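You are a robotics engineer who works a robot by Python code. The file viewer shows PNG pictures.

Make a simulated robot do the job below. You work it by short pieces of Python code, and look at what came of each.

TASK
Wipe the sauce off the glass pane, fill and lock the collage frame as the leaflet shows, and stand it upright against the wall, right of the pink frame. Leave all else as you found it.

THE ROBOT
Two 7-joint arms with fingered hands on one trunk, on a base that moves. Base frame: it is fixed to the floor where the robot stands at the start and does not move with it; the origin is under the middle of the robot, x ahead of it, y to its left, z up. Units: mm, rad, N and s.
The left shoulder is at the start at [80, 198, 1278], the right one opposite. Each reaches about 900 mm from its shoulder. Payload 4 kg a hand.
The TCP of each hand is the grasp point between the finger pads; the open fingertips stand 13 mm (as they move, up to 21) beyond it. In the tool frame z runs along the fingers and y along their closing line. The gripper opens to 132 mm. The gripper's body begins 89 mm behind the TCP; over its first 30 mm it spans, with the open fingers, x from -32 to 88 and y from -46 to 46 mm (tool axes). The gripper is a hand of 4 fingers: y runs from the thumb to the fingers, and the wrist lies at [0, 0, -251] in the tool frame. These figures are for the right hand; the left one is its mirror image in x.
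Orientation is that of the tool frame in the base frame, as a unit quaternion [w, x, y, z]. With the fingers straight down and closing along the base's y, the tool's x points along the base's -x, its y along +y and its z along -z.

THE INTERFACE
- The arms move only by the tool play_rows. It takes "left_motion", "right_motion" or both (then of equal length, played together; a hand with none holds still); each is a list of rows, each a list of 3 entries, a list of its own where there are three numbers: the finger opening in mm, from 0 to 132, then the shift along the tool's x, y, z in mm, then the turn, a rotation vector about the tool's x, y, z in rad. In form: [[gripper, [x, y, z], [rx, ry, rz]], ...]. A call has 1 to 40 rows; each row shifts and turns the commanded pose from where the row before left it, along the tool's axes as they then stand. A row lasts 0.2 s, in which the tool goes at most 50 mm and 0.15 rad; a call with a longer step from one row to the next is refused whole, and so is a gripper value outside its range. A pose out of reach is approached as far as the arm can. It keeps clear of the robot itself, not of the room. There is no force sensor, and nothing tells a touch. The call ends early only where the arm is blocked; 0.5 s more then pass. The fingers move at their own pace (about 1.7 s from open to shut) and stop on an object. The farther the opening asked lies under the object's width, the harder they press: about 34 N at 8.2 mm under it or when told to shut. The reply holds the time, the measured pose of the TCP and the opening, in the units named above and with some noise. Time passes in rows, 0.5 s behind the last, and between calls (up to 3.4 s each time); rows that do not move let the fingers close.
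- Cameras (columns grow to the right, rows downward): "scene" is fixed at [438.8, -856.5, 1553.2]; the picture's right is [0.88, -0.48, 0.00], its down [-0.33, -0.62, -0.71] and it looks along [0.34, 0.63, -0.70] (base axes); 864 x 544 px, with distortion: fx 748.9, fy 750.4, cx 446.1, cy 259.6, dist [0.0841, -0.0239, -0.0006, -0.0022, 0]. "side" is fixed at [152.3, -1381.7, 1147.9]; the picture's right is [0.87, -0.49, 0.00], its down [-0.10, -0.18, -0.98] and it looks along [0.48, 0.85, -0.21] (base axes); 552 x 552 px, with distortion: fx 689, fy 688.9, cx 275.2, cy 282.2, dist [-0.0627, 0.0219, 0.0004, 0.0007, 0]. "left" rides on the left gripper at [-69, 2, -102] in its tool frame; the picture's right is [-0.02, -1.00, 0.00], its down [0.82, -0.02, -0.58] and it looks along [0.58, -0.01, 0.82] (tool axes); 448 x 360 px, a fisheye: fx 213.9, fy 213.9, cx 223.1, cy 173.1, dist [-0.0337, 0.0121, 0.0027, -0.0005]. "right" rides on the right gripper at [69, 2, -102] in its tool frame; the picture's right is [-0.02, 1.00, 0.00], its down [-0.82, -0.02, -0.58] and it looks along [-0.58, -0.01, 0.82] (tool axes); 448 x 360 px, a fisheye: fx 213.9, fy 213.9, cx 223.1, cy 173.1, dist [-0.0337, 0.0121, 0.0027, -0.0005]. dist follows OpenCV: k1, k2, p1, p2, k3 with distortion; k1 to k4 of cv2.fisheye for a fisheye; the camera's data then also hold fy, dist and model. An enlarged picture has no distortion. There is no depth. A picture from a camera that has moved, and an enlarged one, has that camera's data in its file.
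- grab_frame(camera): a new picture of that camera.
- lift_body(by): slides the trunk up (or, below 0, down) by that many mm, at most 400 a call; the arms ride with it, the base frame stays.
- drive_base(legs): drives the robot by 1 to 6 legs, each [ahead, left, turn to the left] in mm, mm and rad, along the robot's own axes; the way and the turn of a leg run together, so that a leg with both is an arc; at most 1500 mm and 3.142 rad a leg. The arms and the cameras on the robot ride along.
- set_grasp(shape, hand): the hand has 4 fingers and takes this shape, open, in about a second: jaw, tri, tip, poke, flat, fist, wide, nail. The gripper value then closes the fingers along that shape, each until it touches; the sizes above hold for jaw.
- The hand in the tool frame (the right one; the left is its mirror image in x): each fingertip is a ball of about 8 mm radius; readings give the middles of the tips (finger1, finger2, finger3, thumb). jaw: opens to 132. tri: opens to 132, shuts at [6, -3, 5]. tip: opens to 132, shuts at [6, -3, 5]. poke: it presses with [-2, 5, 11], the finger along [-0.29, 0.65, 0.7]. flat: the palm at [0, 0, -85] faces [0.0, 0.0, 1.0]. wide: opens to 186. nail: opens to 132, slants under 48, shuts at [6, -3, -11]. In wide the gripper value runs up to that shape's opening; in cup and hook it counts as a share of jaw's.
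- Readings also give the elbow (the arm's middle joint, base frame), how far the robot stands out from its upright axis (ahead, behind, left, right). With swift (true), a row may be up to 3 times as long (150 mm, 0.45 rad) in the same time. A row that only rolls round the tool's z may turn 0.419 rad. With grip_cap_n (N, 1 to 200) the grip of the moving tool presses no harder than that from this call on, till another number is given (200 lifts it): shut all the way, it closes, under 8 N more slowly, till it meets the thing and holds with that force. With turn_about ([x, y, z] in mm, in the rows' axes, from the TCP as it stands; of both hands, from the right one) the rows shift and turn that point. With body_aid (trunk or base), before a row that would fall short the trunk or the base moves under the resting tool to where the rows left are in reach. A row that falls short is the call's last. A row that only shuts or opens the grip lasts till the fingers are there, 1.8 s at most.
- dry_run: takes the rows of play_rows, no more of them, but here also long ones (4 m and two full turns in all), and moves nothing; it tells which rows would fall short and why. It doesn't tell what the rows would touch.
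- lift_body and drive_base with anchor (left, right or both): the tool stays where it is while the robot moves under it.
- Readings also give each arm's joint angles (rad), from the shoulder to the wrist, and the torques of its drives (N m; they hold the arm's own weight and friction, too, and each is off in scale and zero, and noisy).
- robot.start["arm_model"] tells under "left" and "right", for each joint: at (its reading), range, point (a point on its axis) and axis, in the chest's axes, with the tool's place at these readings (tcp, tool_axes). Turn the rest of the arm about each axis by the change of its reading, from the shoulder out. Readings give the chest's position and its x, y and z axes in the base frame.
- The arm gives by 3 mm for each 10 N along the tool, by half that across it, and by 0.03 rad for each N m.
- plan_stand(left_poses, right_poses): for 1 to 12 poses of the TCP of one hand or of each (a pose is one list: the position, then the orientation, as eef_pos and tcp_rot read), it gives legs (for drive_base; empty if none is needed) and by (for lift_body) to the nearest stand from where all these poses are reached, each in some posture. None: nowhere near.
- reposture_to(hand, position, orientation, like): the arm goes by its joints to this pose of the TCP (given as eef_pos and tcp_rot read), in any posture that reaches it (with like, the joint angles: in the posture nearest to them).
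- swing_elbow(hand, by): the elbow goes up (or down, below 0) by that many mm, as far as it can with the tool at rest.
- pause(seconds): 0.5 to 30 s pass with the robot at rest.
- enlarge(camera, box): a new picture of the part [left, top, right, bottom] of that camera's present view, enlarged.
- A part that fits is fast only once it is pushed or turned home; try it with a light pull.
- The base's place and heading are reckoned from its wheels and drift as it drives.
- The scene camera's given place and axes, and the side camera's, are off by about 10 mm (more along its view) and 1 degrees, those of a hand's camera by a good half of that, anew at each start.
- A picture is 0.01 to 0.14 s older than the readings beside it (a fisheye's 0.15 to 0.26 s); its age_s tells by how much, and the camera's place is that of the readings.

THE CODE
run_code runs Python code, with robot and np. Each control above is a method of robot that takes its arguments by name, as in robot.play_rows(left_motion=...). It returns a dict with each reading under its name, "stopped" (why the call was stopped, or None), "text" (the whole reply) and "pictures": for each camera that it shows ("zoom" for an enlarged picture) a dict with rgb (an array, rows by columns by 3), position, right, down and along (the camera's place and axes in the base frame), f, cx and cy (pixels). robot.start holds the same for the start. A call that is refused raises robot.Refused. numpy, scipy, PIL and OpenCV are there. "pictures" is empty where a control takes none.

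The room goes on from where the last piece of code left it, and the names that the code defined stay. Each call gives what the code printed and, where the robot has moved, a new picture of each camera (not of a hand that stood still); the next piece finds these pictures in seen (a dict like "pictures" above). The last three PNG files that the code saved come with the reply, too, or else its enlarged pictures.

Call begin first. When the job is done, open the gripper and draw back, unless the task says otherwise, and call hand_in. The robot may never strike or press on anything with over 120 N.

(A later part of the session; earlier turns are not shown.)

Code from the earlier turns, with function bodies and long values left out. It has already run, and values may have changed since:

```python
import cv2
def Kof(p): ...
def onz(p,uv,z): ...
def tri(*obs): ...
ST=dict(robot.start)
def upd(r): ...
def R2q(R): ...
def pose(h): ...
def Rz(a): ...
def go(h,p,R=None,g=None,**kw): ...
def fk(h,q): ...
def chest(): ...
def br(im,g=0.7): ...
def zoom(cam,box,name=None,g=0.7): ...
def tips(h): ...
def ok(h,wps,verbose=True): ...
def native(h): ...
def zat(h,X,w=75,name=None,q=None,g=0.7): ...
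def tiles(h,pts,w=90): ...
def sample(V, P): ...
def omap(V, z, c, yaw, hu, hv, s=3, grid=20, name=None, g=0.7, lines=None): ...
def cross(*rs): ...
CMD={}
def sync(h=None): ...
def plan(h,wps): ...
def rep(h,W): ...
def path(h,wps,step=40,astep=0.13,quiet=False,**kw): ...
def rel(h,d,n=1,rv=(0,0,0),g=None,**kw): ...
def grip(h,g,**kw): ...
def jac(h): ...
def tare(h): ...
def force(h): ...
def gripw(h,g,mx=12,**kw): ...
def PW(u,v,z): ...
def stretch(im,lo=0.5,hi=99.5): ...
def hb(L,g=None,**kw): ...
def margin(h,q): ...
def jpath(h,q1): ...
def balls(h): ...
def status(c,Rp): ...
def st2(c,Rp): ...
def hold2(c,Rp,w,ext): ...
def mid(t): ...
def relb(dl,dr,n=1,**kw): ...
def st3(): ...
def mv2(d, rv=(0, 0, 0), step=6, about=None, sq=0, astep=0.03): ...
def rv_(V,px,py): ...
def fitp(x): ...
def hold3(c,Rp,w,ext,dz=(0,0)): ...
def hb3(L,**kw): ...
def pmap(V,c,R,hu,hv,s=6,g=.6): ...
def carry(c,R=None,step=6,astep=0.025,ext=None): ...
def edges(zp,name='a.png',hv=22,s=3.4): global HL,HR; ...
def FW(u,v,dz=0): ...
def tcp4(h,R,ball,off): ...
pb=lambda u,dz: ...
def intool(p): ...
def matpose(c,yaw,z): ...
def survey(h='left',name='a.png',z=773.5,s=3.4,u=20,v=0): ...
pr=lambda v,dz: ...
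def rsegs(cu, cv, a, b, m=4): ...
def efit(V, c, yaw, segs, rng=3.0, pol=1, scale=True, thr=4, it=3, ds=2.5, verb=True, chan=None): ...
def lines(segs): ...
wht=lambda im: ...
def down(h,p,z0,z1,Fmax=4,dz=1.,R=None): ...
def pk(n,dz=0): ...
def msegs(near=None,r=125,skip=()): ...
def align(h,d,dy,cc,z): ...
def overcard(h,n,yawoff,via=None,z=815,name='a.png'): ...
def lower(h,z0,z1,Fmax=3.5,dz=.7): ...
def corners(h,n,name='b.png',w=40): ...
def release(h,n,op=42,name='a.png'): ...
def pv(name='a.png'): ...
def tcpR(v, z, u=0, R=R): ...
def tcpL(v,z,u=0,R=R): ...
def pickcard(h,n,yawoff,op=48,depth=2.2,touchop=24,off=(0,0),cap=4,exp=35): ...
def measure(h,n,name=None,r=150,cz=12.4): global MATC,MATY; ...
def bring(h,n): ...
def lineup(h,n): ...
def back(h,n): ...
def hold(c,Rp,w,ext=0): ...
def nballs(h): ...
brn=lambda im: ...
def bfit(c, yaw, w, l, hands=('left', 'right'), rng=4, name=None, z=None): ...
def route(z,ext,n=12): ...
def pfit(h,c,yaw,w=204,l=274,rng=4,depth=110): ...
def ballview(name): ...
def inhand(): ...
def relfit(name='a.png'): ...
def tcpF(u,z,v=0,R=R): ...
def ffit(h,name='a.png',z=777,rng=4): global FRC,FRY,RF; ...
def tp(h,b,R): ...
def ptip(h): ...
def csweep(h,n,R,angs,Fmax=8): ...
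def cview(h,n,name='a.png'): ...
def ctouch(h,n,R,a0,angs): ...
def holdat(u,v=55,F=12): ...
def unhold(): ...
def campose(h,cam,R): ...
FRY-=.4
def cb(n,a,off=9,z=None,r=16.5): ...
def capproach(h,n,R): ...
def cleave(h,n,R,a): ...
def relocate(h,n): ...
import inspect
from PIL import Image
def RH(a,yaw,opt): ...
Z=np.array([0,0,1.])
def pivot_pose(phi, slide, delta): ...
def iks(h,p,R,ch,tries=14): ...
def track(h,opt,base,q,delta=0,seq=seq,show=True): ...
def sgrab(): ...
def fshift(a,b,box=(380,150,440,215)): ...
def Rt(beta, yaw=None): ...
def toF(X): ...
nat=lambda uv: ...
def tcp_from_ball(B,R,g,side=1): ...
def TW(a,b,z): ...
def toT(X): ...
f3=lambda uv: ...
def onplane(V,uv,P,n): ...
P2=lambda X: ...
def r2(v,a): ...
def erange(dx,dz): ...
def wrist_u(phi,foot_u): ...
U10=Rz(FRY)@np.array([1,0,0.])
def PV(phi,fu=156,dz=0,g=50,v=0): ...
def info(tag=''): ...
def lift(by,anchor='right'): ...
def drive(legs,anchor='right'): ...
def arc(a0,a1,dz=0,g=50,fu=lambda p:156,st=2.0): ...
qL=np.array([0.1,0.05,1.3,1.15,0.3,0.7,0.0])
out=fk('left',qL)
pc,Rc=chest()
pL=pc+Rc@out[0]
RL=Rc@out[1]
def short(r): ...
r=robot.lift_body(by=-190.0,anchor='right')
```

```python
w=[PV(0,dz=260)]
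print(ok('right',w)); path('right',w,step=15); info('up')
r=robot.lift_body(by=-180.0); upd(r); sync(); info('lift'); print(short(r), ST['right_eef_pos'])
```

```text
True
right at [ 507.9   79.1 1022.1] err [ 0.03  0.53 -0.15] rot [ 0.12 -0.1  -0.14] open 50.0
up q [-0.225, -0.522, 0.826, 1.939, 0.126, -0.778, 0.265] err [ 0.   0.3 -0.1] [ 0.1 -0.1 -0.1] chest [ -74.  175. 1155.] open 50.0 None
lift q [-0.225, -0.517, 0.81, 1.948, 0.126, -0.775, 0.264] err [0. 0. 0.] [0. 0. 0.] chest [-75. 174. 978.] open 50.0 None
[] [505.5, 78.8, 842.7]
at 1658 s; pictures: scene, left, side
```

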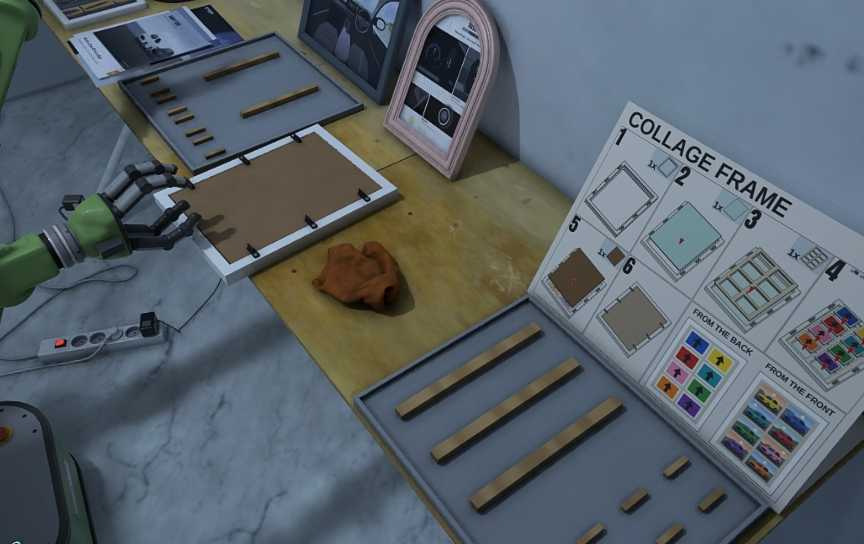

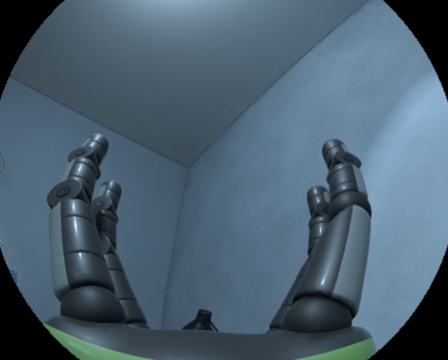

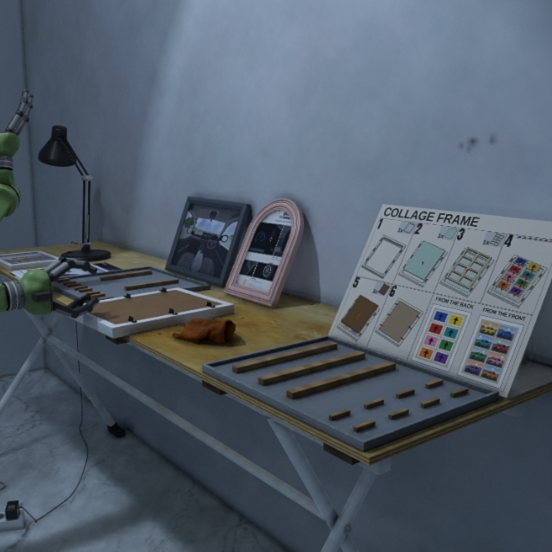

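```python
def lift(by,anchor='right'):
    r=robot.lift_body(by=float(by),anchor=anchor) if anchor else robot.lift_body(by=float(by))
    upd(r)
    if anchor: info('lift')
    s=short(r)
    if s: print(s)
    sync()
t0=ST['time_s']
w=arc(0,12,80,st=2); assert ok('right',w); path('right',w,quiet=True); info('12')
lift(170)
w=arc(12,30,80,st=2); assert ok('right',w); path('right',w,quiet=True); info('30')
lift(170)
print('t',ST['time_s']-t0)
lift(-170)
w=arc(30,12,80,st=3); assert ok('right',w); path('right',w,quiet=True); info('12')
lift(-170)
w=arc(12,0,80,st=3); assert ok('right',w); path('right',w,quiet=True); info('0')
```

```text
12 q [-0.218, -0.384, 1.15, 1.787, 0.363, -1.412, 0.422] err [0.5 0.2 0. ] [-0.2  0.1  0.1] chest [-75. 174. 978.] open 50.0 None
lift q [-0.218, -0.555, 1.002, 1.787, 0.227, -1.021, 0.307] err [ 1.   0.3 -1.8] [-0.1  0.  -0.1] chest [ -74.  174. 1078.] open 50.0 None
['right hand out of reach, approached as far as the arm can: row 1']
30 q [-0.208, -0.185, 1.415, 1.304, 0.534, -1.791, 0.574] err [ 0.8 -0.3  0. ] [ 0.  -0.1  0.1] chest [ -75.  174. 1077.] open 50.0 None
lift q [-0.208, -0.34, 1.344, 1.372, 0.442, -1.578, 0.485] err [-0.3 -0.6 -2.3] [ 0.2 -0.1 -0. ] chest [ -75.  175. 1141.] open 50.0 None
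['right hand out of reach, approached as far as the arm can: row 1']
t 12.700000000000045
lift q [-0.208, -0.197, 1.417, 1.309, 0.531, -1.782, 0.569] err [0.8 0.1 1.6] [0. 0. 0.] chest [ -73.  174. 1078.] open 50.0 None
['right hand out of reach, approached as far as the arm can: row 1']
12 q [-0.218, -0.578, 1.016, 1.785, 0.22, -1.007, 0.305] err [-0.2 -0.4  0.3] [-0.1 -0.1  0. ] chest [ -74.  174. 1078.] open 50.0 None
lift q [-0.22, -0.433, 1.155, 1.792, 0.342, -1.361, 0.408] err [-1.5  1.7  1.8] [ 0.1 -0.1  0.1] chest [-76. 175. 989.] open 50.0 None
['right hand out of reach, approached as far as the arm can: row 1']
0 q [-0.216, -0.538, 0.826, 1.911, 0.129, -0.728, 0.23] err [ 0.4 -0.7  0.7] [-0.2 -0.   0. ] chest [-76. 175. 989.] open 50.0 None
at 1683 s; pictures: scene, right, left, side
```

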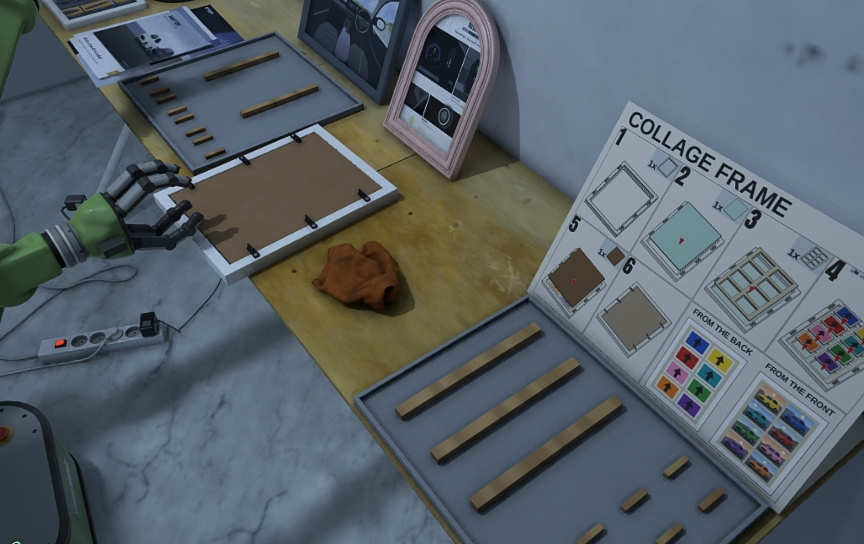

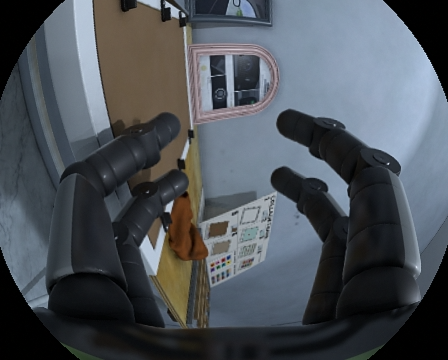

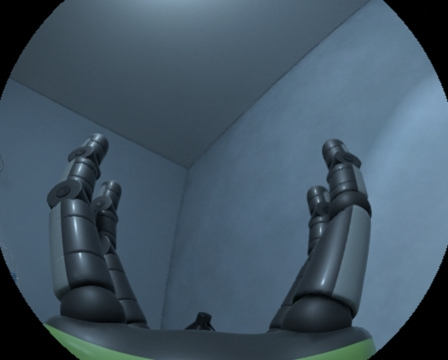

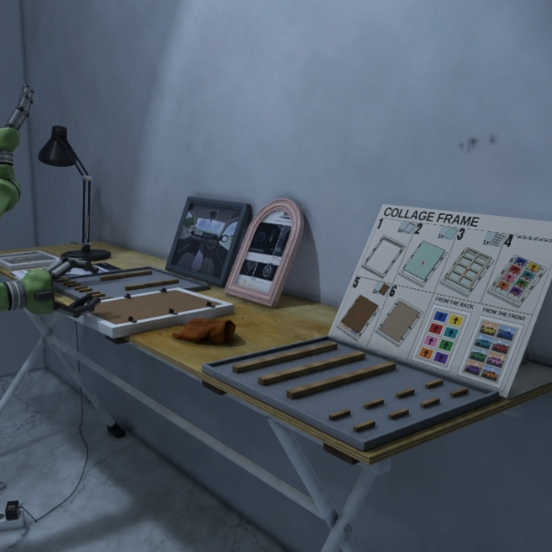

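```python
p,R,g=PV(0,dz=80,g=100)
go('right',p-25*U10,R,110); rel('right',[0,0,0],3); info()
T=tiles('right',[FW(-156,100,0),FW(-156,50,0),FW(-150,0,0),FW(-150,-60,0),FW(-100,105,0)],w=90)
_=omap(T,773.5,FW(-125,0,0),FRY,55,135,s=4,grid=10,name='a.png')
```

```text
right at [483.4  73.9 841.6] err [ 0.13 -0.23 -0.65] rot [ 0.32  0.26 -0.02] open 110.2
 q [-0.223, -0.63, 0.82, 2.0, 0.115, -0.723, 0.251] err [-0.3 -0.3 -0.2] [ 0.2  0.1 -0. ] chest [-76. 175. 989.] open 110.3 None
at 1685 s; pictures: scene, right, side, a.png
```

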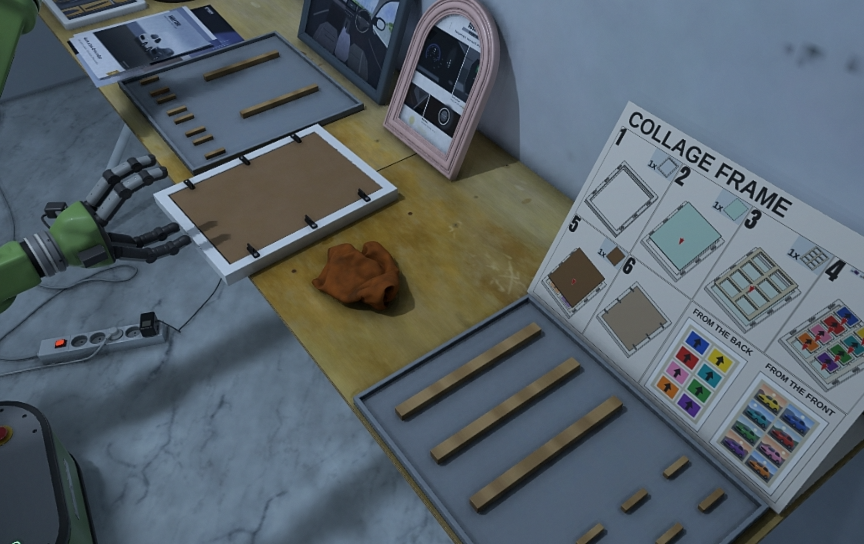

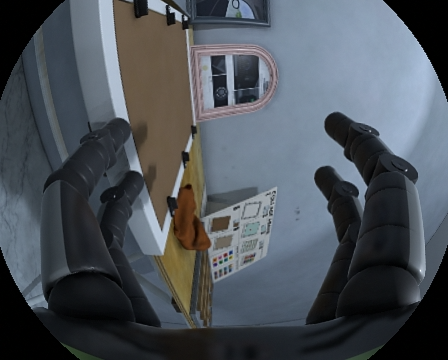

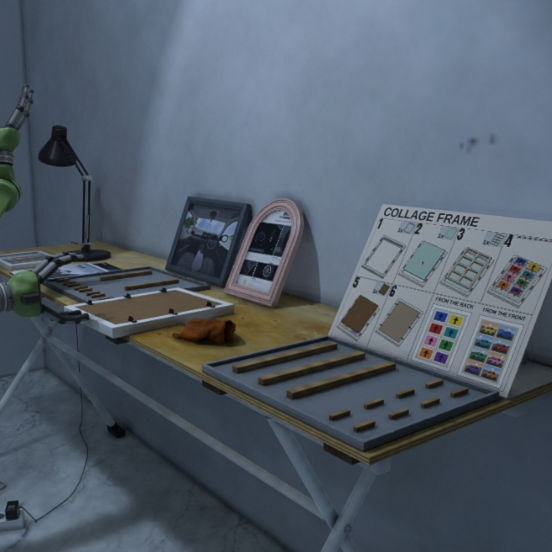

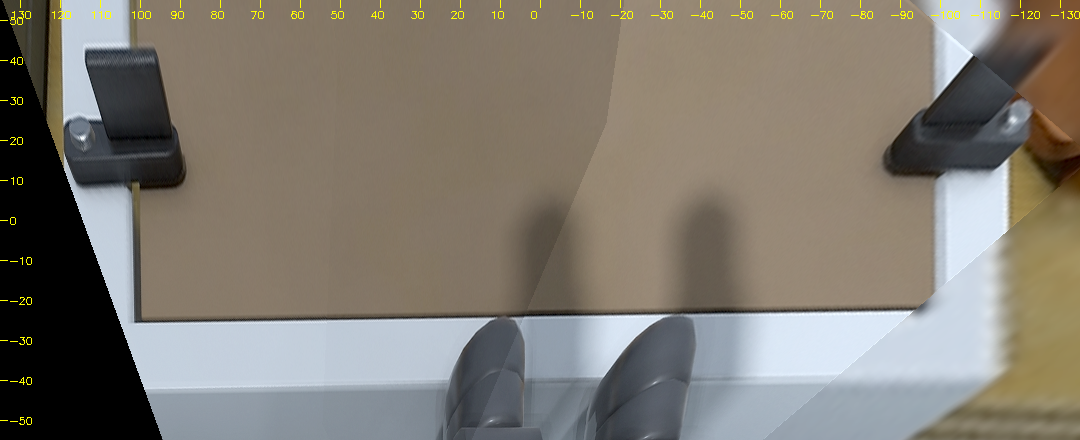

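```python
VA=native('right')
sA=sgrab()
d=-25*U10
upd(robot.drive_base(legs=[[d[0],d[1],0]])); sync(); print(toF(pose('right')[0]))
rel('right',[0,0,0],2)
VA=native('right'); TA=tiles('right',[FW(-156,100,0),FW(-156,50,0),FW(-150,0,0),FW(-150,-60,0),FW(-150,-115,0),FW(-100,105,0)],w=80)
_=omap(TA,773.5,FW(-125,0,0),FRY,55,135,s=4,grid=10,name='a.png')
lift(-80,None); print(toF(pose('right')[0]))
p=pose('right')[0].copy(); p[2]=762.3
go('right',p,RH(0,FRY,1),60); rel('right',[0,0,0],3); info()
VB=native('right')
Image.fromarray(br(VB['rgb'])).resize((1344,1080),Image.LANCZOS).save('b.png')
```

```text
[-201.7   -1.3  841.4]
[-201.9    0.3  762.2]
right at [458.2  69.4 762. ] err [ 0.5 -0.4 -0.3] rot [0.31 0.37 0.09] open 90.0
 q [-0.222, -0.627, 0.815, 2.004, 0.117, -0.726, 0.25] err [ 0.2 -0.1 -0.1] [0.2 0.1 0. ] chest [-100.  170.  910.] open 57.8 None
at 1690 s; pictures: scene, right, left, side, a.png, b.png
```

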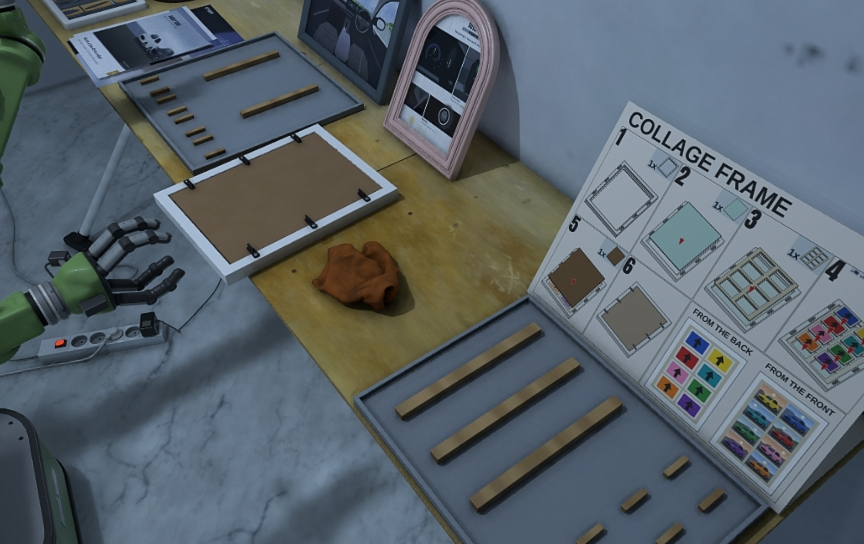

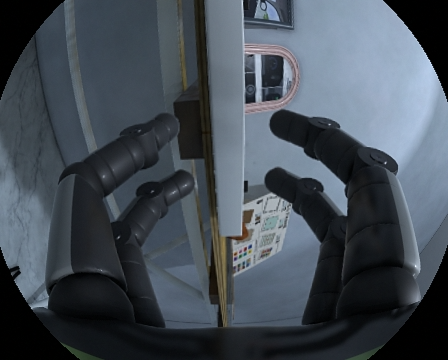

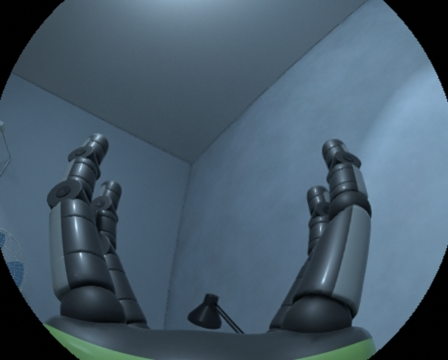

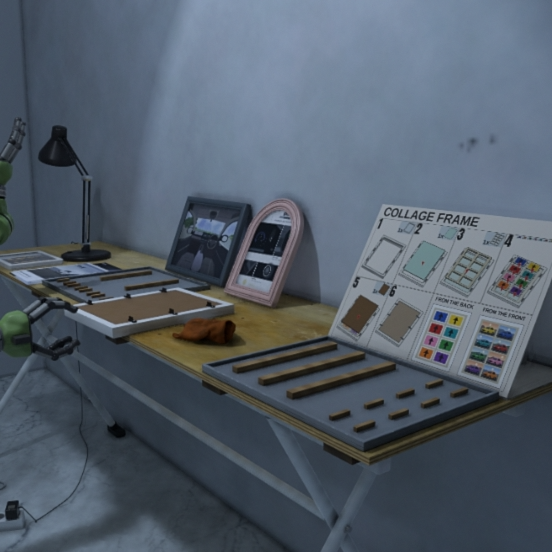

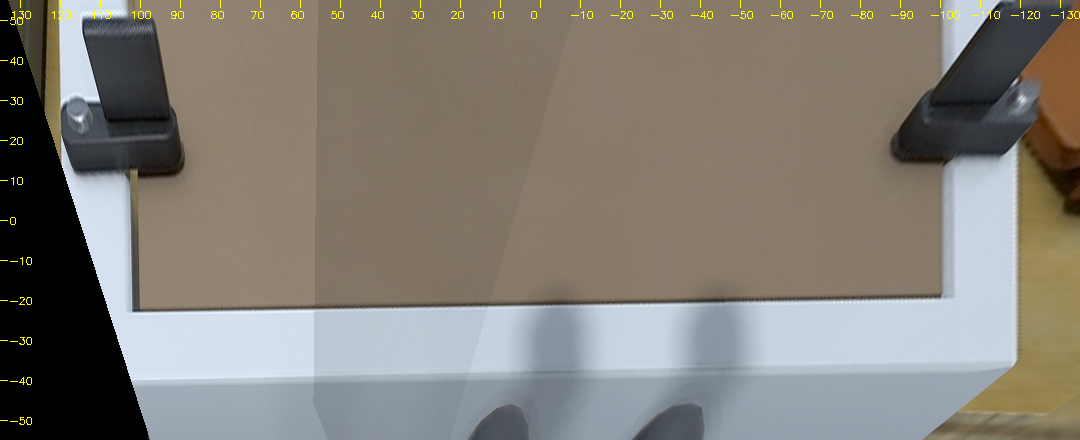

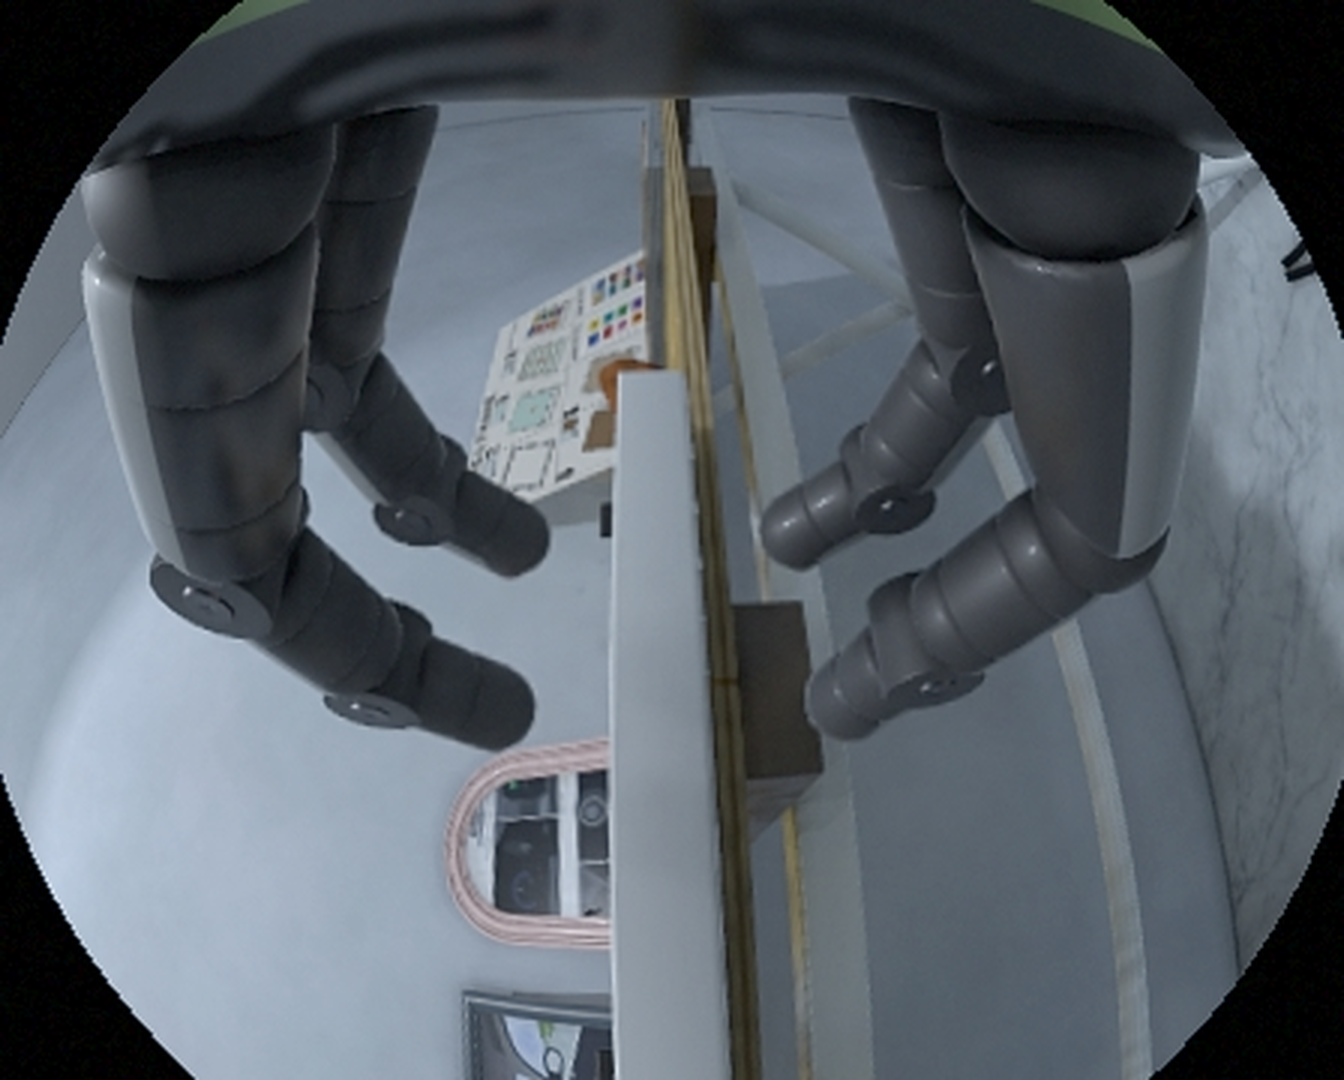

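```python
Xa=FW(-125-35.5,-118.7,0)
def proj(V,X):
    d=np.array(X)-V['position']; c=np.array([d@V['right'],d@V['down'],d@V['along']])
    uv,_=cv2.fisheye.projectPoints(c.reshape(1,1,3),np.zeros(3),np.zeros(3),Kof(V),np.array(V['dist'],float)); return uv.ravel()
r=tri((VA,proj(VA,Xa)),(VB,f3((619,372)))); print('corner',toF(r[0]),r[1])
# near face lines in VB, intersected with plane u=-161.5
for uv in [(619,372),(683,372),(612,700),(713,700),(614,1000),(727,1000)]:
    print(uv,toF(onplane(VB,f3(uv),FW(-161.5,0,0),Rz(FRY+1.2)@np.array([1,0,0.]))))
p=CMD['right'][0].copy(); 
lift(-60,None); rel('right',[0,0,0],2)
VC=native('right'); TC=tiles('right',[FW(-150,100,-22),FW(-150,50,-22),FW(-150,0,-22),FW(-150,-60,-22),FW(-150,-115,-22)],w=80)
_=omap(TC,751,FW(-135,0,0),FRY,45,135,s=4,grid=10,name='a.png',g=0.5)
_=zat('right',FW(-145,60,-22),w=70,name='b.png',g=0.5)
```

```text
corner [-158.2 -121.8  772.4] [0.2, 0.2]
(619, 372) [-159.  -121.2  772.3]
(683, 372) [-159.  -120.2  749.8]
(612, 700) [-161.5    0.3  772.1]
(713, 700) [-161.5    1.   748.3]
(614, 1000) [-163.    70.2  772.3]
(727, 1000) [-163.    71.   749.2]
Traceback (most recent call last):
  File "code242", line 12, in <module>
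    VC=native('right'); TC=tiles('right',[FW(-150,100,-22),FW(-150,50,-22),FW(-150,0,-22),FW(-150,-60,-22),FW(-150,-115,-22)],w=80)
                           ~~~~~^^^^^^^^^^^^^^^^^^^^^^^^^^^^^^^^^^^^^^^^^^^^^^^^^^^^^^^^^^^^^^^^^^^^^^^^^^^^^^^^^^^^^^^^^^^^^^^^^^^
  File "code22", line 11, in tiles
    q=native(h);U=natuv(h,pts,q);lo=np.clip(U.min(0)-3,0,None);hi=np.minimum(U.max(0)+3,[448,360])
                  ~~~~~^^^^^^^^^
  File "code22", line 6, in natuv
    q=q or native(h);return np.array([447,359])-proj(q,X)
                                                ~~~~^^^^^
  File "code242", line 5, in proj
    uv,_=cv2.fisheye.projectPoints(c.reshape(1,1,3),np.zeros(3),np.zeros(3),Kof(V),np.array(V['dist'],float)); return uv.ravel()
                                   ~~~~~~~~~^^^^^^^
ValueError: cannot reshape array of size 15 into shape (1,1,3)
at 1692 s; pictures: scene, right, left, side
```

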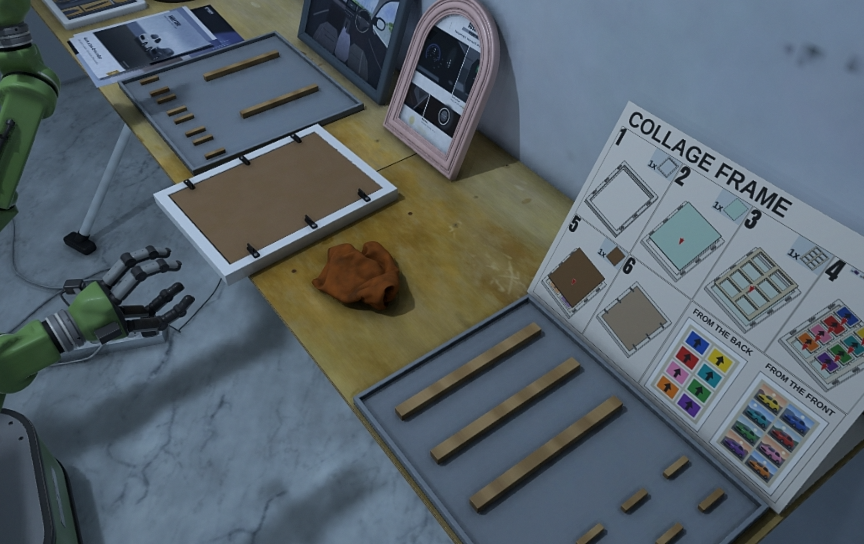

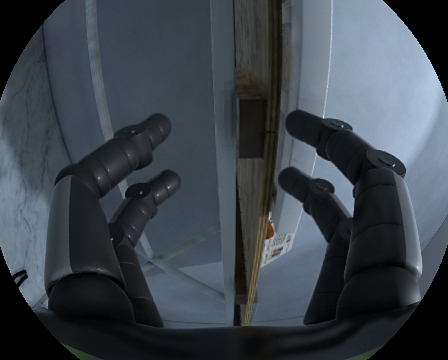

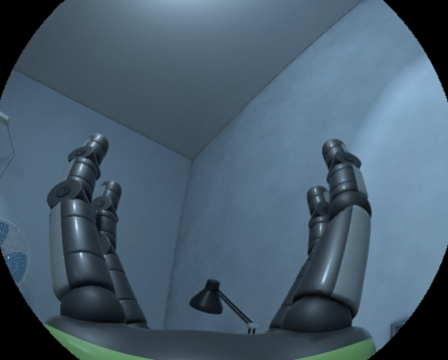

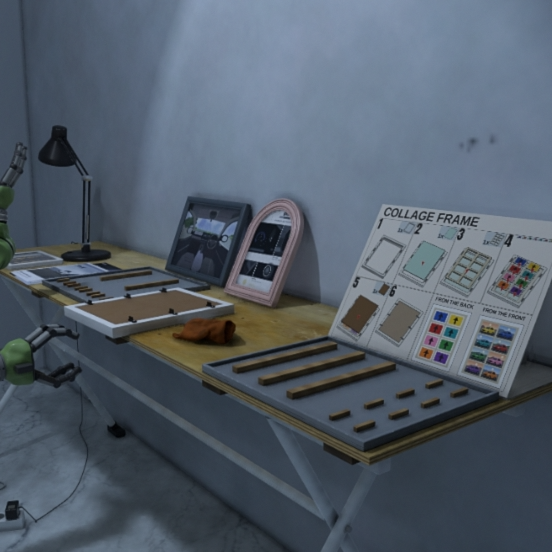

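```python
def proj(V,X):
    X=np.array(X,float); one=X.ndim==1; sh=X.shape
    d=X.reshape(-1,3)-np.array(V['position'])
    c=np.c_[d@np.array(V['right']),d@np.array(V['down']),d@np.array(V['along'])]
    K=Kof(V)
    if V.get('model')=='fisheye':
        r=np.hypot(c[:,0],c[:,1])+1e-12; th=np.arctan2(r,c[:,2]); k=np.array(V['dist'],float)
        td=th*(1+k[0]*th**2+k[1]*th**4+k[2]*th**6+k[3]*th**8)
        xy=c[:,:2]*(td/r)[:,None]; uv=np.c_[K[0,0]*xy[:,0]+K[0,2],K[1,1]*xy[:,1]+K[1,2]]
    elif V.get('dist') is not None:
        uv=cv2.projectPoints(c.reshape(-1,1,3),np.zeros(3),np.zeros(3),K,np.array(V['dist'],float))[0].reshape(-1,2)
    else:
        uv=np.c_[K[0,0]*c[:,0]/c[:,2]+K[0,2],K[1,1]*c[:,1]/c[:,2]+K[1,2]]
    return uv[0] if one else uv.reshape(sh[:-1]+(2,))
print(proj(VB,onz(VB,(100,200),800)), proj(sA,onz(sA,(100,200),800)))
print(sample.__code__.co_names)
VC=native('right'); TC=tiles('right',[FW(-150,100,-22),FW(-150,50,-22),FW(-150,0,-22),FW(-150,-60,-22),FW(-150,-115,-22)],w=80)
_=omap(TC,749.5,FW(-135,0,0),FRY,45,135,s=4,grid=10,name='a.png',g=0.6)
_=zat('right',FW(-145,60,-22),w=70,name='b.png',g=0.6)
```

```text
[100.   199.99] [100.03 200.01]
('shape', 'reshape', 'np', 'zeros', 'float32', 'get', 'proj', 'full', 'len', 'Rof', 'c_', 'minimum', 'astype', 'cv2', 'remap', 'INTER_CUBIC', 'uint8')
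at 1692 s; pictures: a.png, b.png
```

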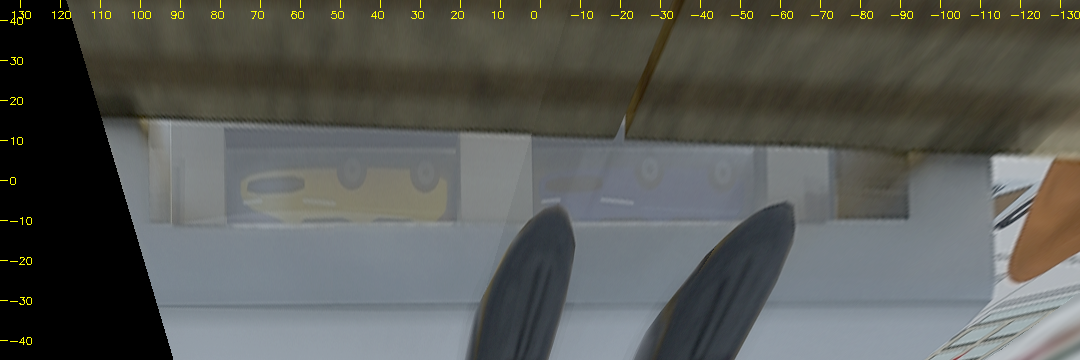

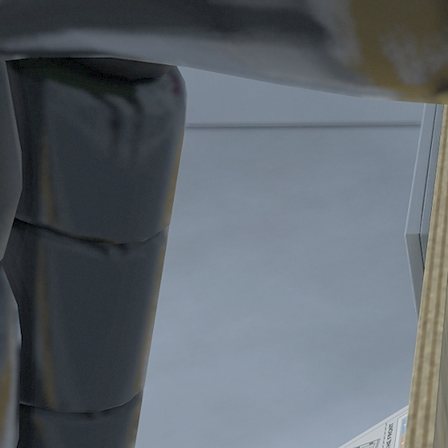

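```python
_proj=proj
def proj(V,X):
    X=np.array(X,float); return _proj(V,X.reshape(-1,3))
N=FW(-160.8,-0.5,0); FRY=FRY+0.8
U10=Rz(FRY)@np.array([1,0,0.]); V10=Rz(FRY)@np.array([0,1,0.])
FRC=N+156*U10
print(FRC,FRY,FW(-156,0,0)-N)
lift(60,None)
LP=306.0; ZOFF=-1.2
def PV(phi,fu=156,dz=0,g=50,v=0):
    ph=np.radians(phi); d=-np.cos(ph)*U10+np.sin(ph)*Z; n=np.sin(ph)*U10+np.cos(ph)*Z
    return (FW(fu,v,-22.5+ZOFF)+d*LP+n*11.25+dz*Z, RH(phi,FRY,1), g)
p,R,g=PV(0,g=50)
go('right',p-30*U10,R,50,step=10); rel('right',[0,0,0],2); tare('right'); s0=sgrab()
go('right',p,R,50,step=5); rel('right',[0,0,0],3); info(); print(force('right'))
print(np.array([toF(t) for t in tips('right')]))
_=zat('right',FW(-148,0,-11),w=85,name='a.png',g=0.7)
zoom('scene',(130,180,250,290),'b.png');
```

```text
[651.43 106.2  773.5 ] 11.033763616124016 [-0.4   2.14  0.  ]
right at [475.1  69.6 763.4] err [-0.06 -0.01  2.35] rot [-0.1  -0.13 -0.25] open 49.3
right at [505.4  73.9 759.4] err [ 0.79 -1.45 -1.65] rot [-0.11 -0.01  0.22] open 49.7
 q [-0.19, -0.473, 0.827, 1.841, 0.202, -0.724, 0.175] err [-0.4  0.4 -0.3] [-0.1 -0.   0.1] chest [-100.  170.  907.] open 49.7 None
[-4.68 -0.79 -1.06]
[[-144.8   15.7  793. ]
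 [-145.7  -19.4  793.3]
 [-145.3  -19.7  727. ]
 [-145.7   16.2  728.5]]
at 1697 s; pictures: scene, right, left, side, a.png, b.png
```

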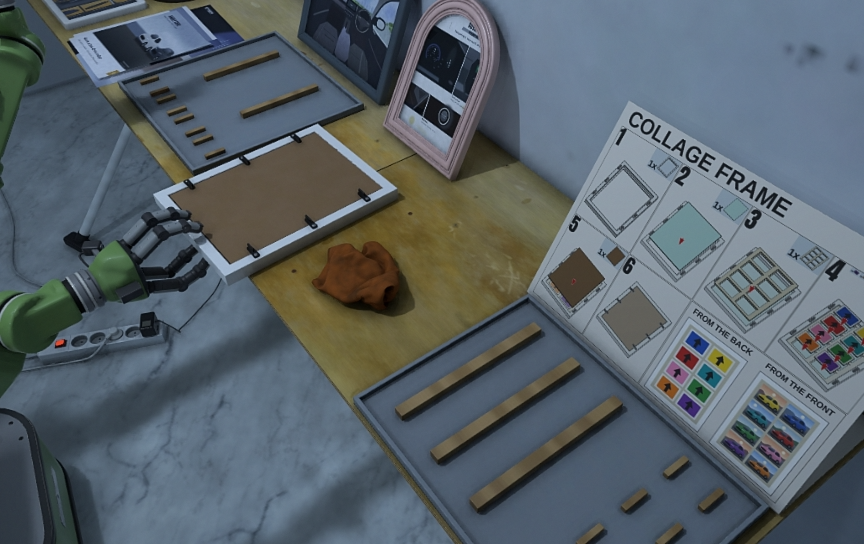

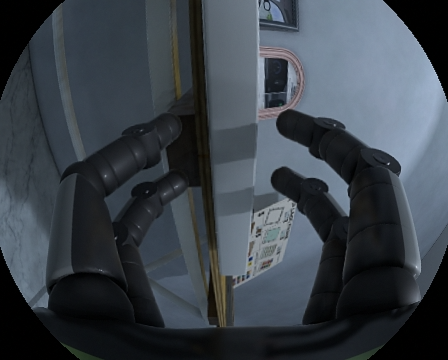

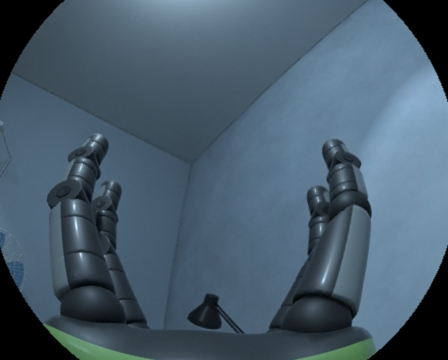

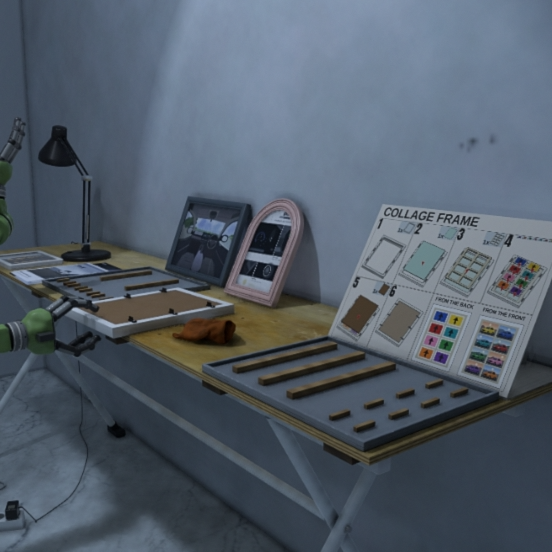

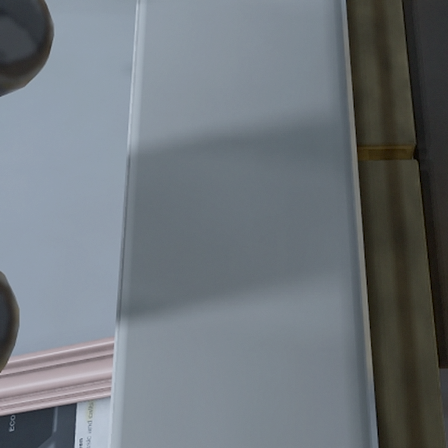

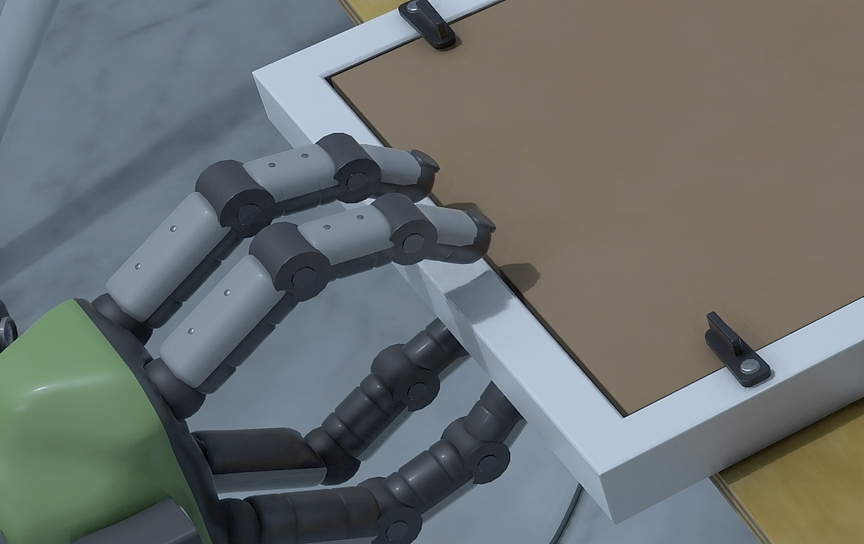

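```python
tare('right')
gripw('right',0,grip_cap_n=7)
info(); print(force('right'))
print(np.array([toF(t) for t in tips('right')]))
_=zat('right',FW(-148,0,-11),w=100,name='a.png',g=0.7)
zoom('scene',(160,205,230,265),'b.png');
```

```text
right grip [20.7, 20.3, 20.3] t 1699.6
 q [-0.19, -0.473, 0.827, 1.841, 0.204, -0.724, 0.173] err [ 0.1  0.3 -0.1] [ 0.  -0.1  0.3] chest [-100.  170.  907.] open 20.3 None
[1.57 0.17 0.12]
[[-145.1   15.9  779.6]
 [-144.3  -19.4  778.4]
 [-144.7  -19.9  744.3]
 [-145.    15.3  745.2]]
at 1700 s; pictures: scene, right, side, a.png, b.png
```

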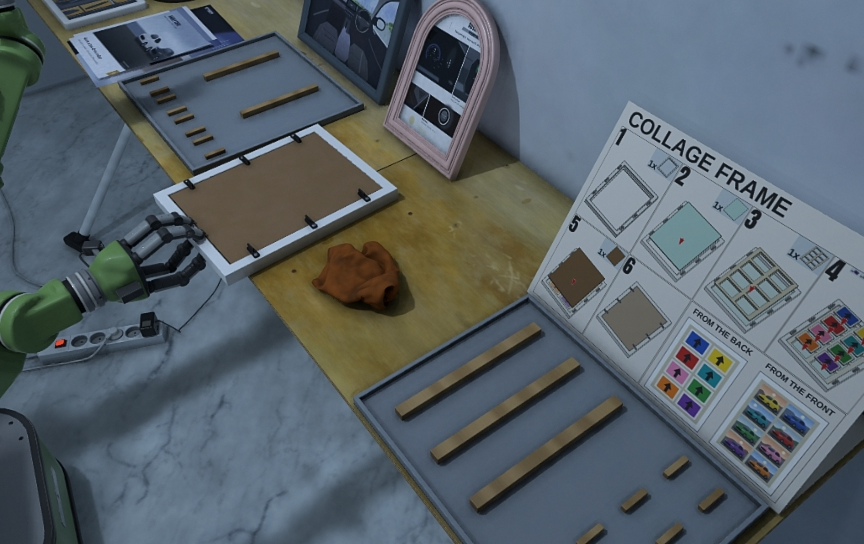

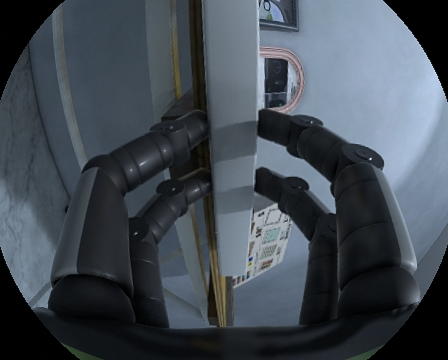

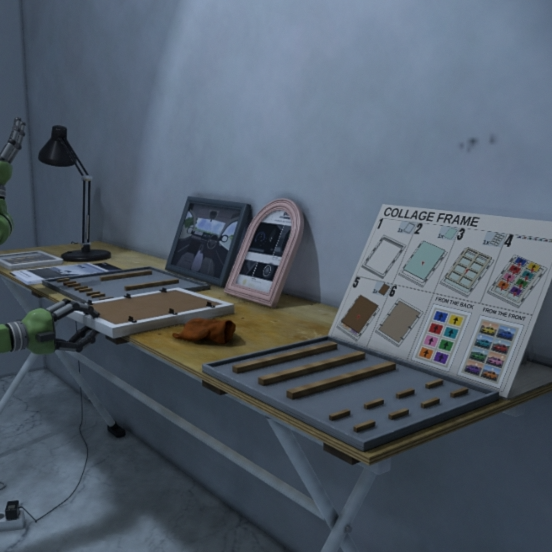

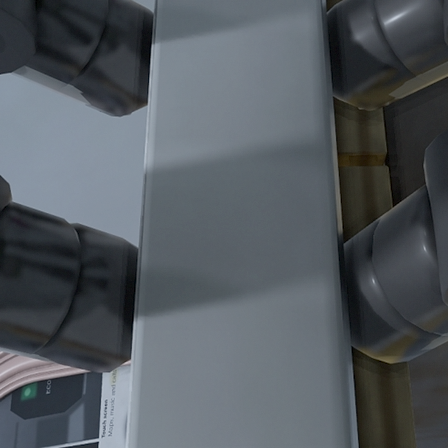

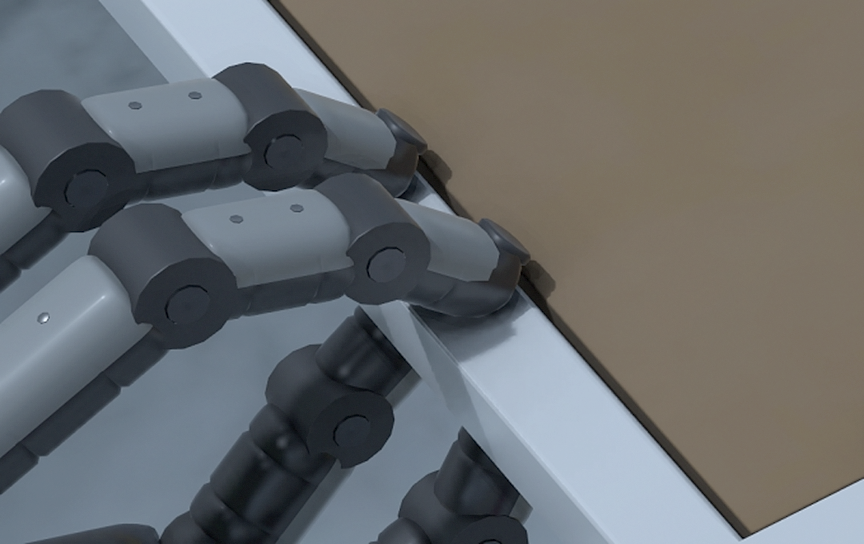

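```python
gripw('right',0,grip_cap_n=200)
info()
def gview(name=None):
    im=robot.enlarge(camera='right',box=[180.,90.,280.,190.])['pictures']
    im=list(im.values())[0]['rgb']
    return im
G0=gview()
tare('right')
w=arc(0,6,0,g=0,st=1.0); assert ok('right',w); path('right',w,quiet=True); rel('right',[0,0,0],2); info('6'); print(force('right'),ST['right_fingertips'])
G1=gview()
Image.fromarray(br(np.hstack([G0,G1]))).save('a.png')
zoom('side',(40,260,220,360),'b.png');
```

```text
right grip [19.8, 19.8] t 1700.6
 q [-0.19, -0.471, 0.826, 1.84, 0.202, -0.723, 0.173] err [0.3 0.2 0.2] [-0.1 -0.1  0.1] chest [-100.  170.  907.] open 19.8 None
6 q [-0.199, -0.438, 0.979, 1.815, 0.269, -1.037, 0.286] err [-0.2 -0.2 -0.4] [ 0.1 -0.1 -0.1] chest [-100.  170.  906.] open 20.2 None
[-3.81  0.68 -5.5 ] [[17.6, 17.8, 4.8], [-18.0, 18.5, 3.3], [-18.0, -13.5, 4.4], [18.5, -14.3, 3.9]]
at 1703 s; pictures: scene, right, side, a.png, b.png
```

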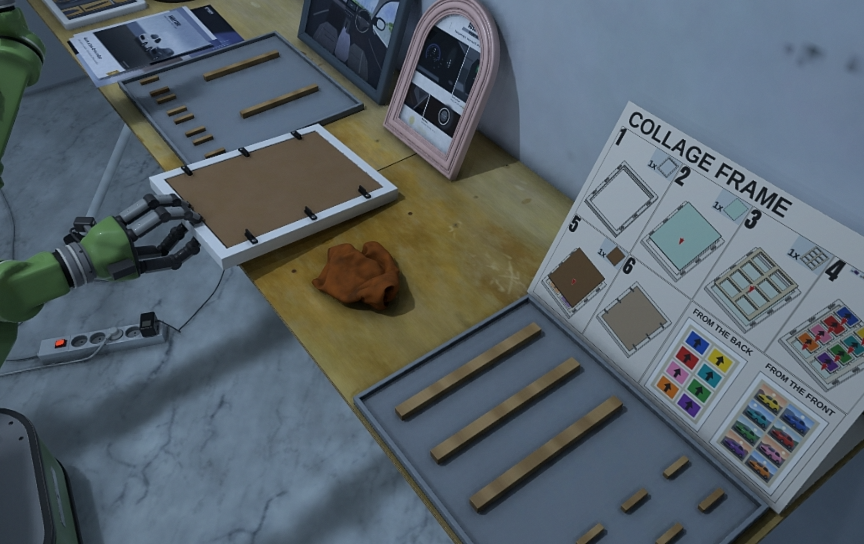

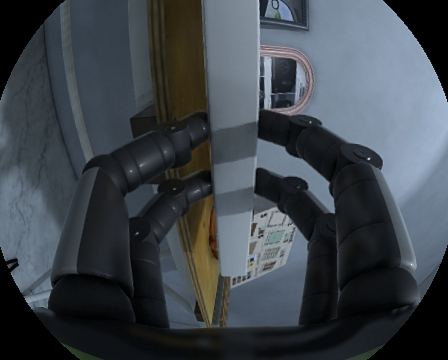

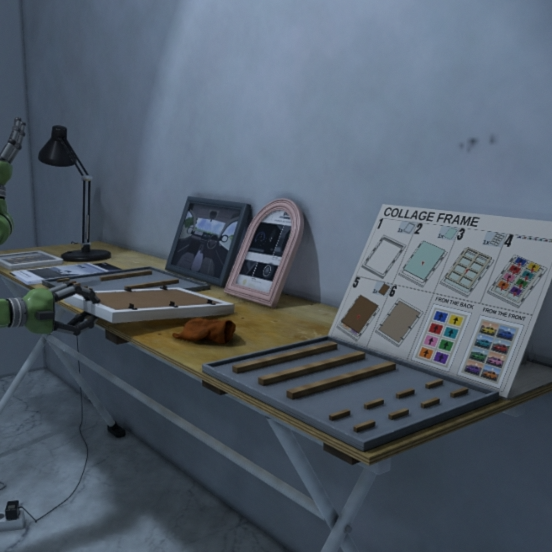

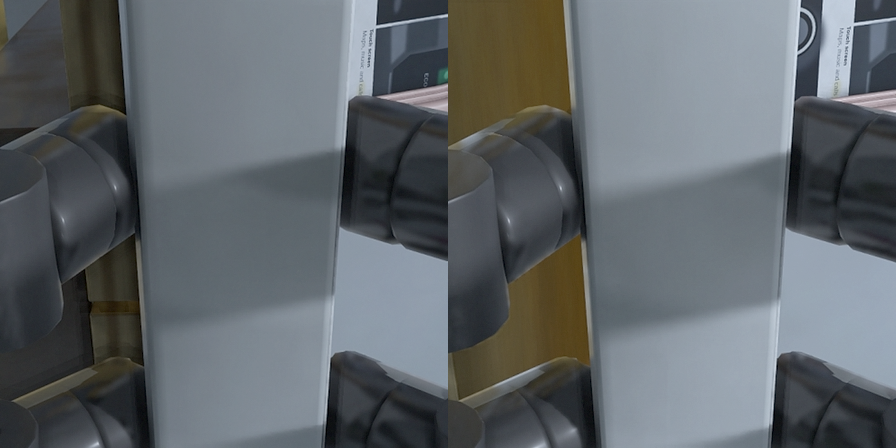

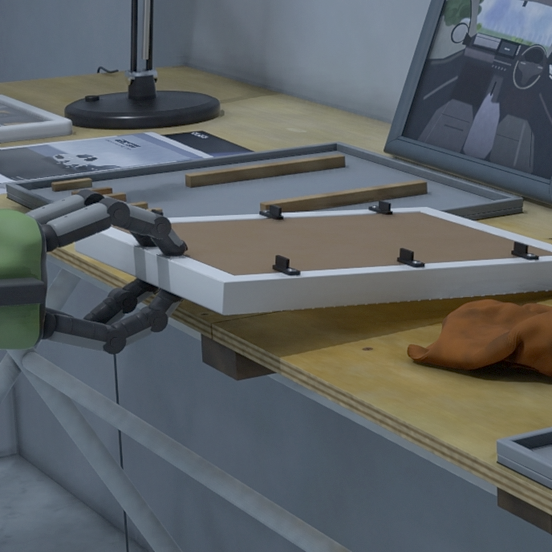

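```python
def gw(im):
    g=cv2.GaussianBlur(im.astype(np.float32).mean(2),(0,0),1.2); out=[]
    for r in (150,200,410):
        row=g[r-6:r+7].mean(0); d=np.gradient(row)
        a=100+np.argmax(d[100:175]); b=300+np.argmin(d[300:380]); out.append((int(a),int(b),int(b-a)))
    return out
print(gw(G0),gw(G1))
PHI=6
def piv(a1,fu=lambda p:156,st=1.5):
    global PHI
    w=arc(PHI,a1,0,g=0,fu=fu,st=st); assert ok('right',w); path('right',w,quiet=True); PHI=a1; info('phi %g'%a1); print('   grip',gw(gview()))
def rise(zc,fu=156):
    while ST['chest position'][2]<zc-12 and ST['trunk travel left (down, up)'][1]>6:
        by=min(48,zc-ST['chest position'][2],ST['trunk travel left (down, up)'][1]-2)
        r=robot.lift_body(by=float(by),anchor='right'); upd(r); e=pose('right')[0]-CMD['right'][0]; sync()
        print('   rise',ST['chest position'][2],np.round(e,1),short(r))
        go('right',*PV(PHI,fu,0,0),quiet=True)
    print('   grip',gw(gview()))
piv(10); rise(1000); piv(20); rise(1100); piv(30)
G2=gview()
Image.fromarray(br(np.hstack([G0,G2]))).save('a.png')
```

```text
[(135, 345, 210), (139, 341, 202), (147, 327, 180)] [(138, 343, 205), (136, 339, 203), (145, 325, 180)]
phi 10 q [-0.197, -0.389, 1.093, 1.754, 0.339, -1.25, 0.356] err [-0.6 -0.3 -1.2] [ 0.2  0.3 -0.3] chest [-100.  170.  906.] open 20.2 None
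   grip [(138, 342, 204), (136, 339, 203), (155, 325, 170)]
   rise 952.5 [-0.2 -0.7  0.1] []
   rise 997.3 [ 0.4 -0.5 -1.2] []
   grip [(139, 343, 204), (137, 339, 202), (155, 324, 169)]
phi 20 q [-0.197, -0.377, 1.201, 1.567, 0.387, -1.377, 0.393] err [ 0.4 -0.2  0.5] [ 0. -0. -0.] chest [-99. 171. 998.] open 20.2 None
   grip [(139, 343, 204), (138, 340, 202), (154, 325, 171)]
   rise 1039.7 [0.4 0.1 0.1] []
   rise 1086.1 [-0.2 -0.2 -2. ] []
   rise 1098.6 [-0.2  0.3  0.1] []
   grip [(139, 344, 205), (138, 340, 202), (154, 325, 171)]
phi 30 q [-0.19, -0.304, 1.257, 1.323, 0.424, -1.454, 0.415] err [ 0.  -0.8  0.2] [0.1 0.1 0.1] chest [-100.  170. 1098.] open 20.8 None
   grip [(136, 344, 208), (139, 341, 202), (152, 325, 173)]
at 1717 s; pictures: scene, right, left, side, a.png
```

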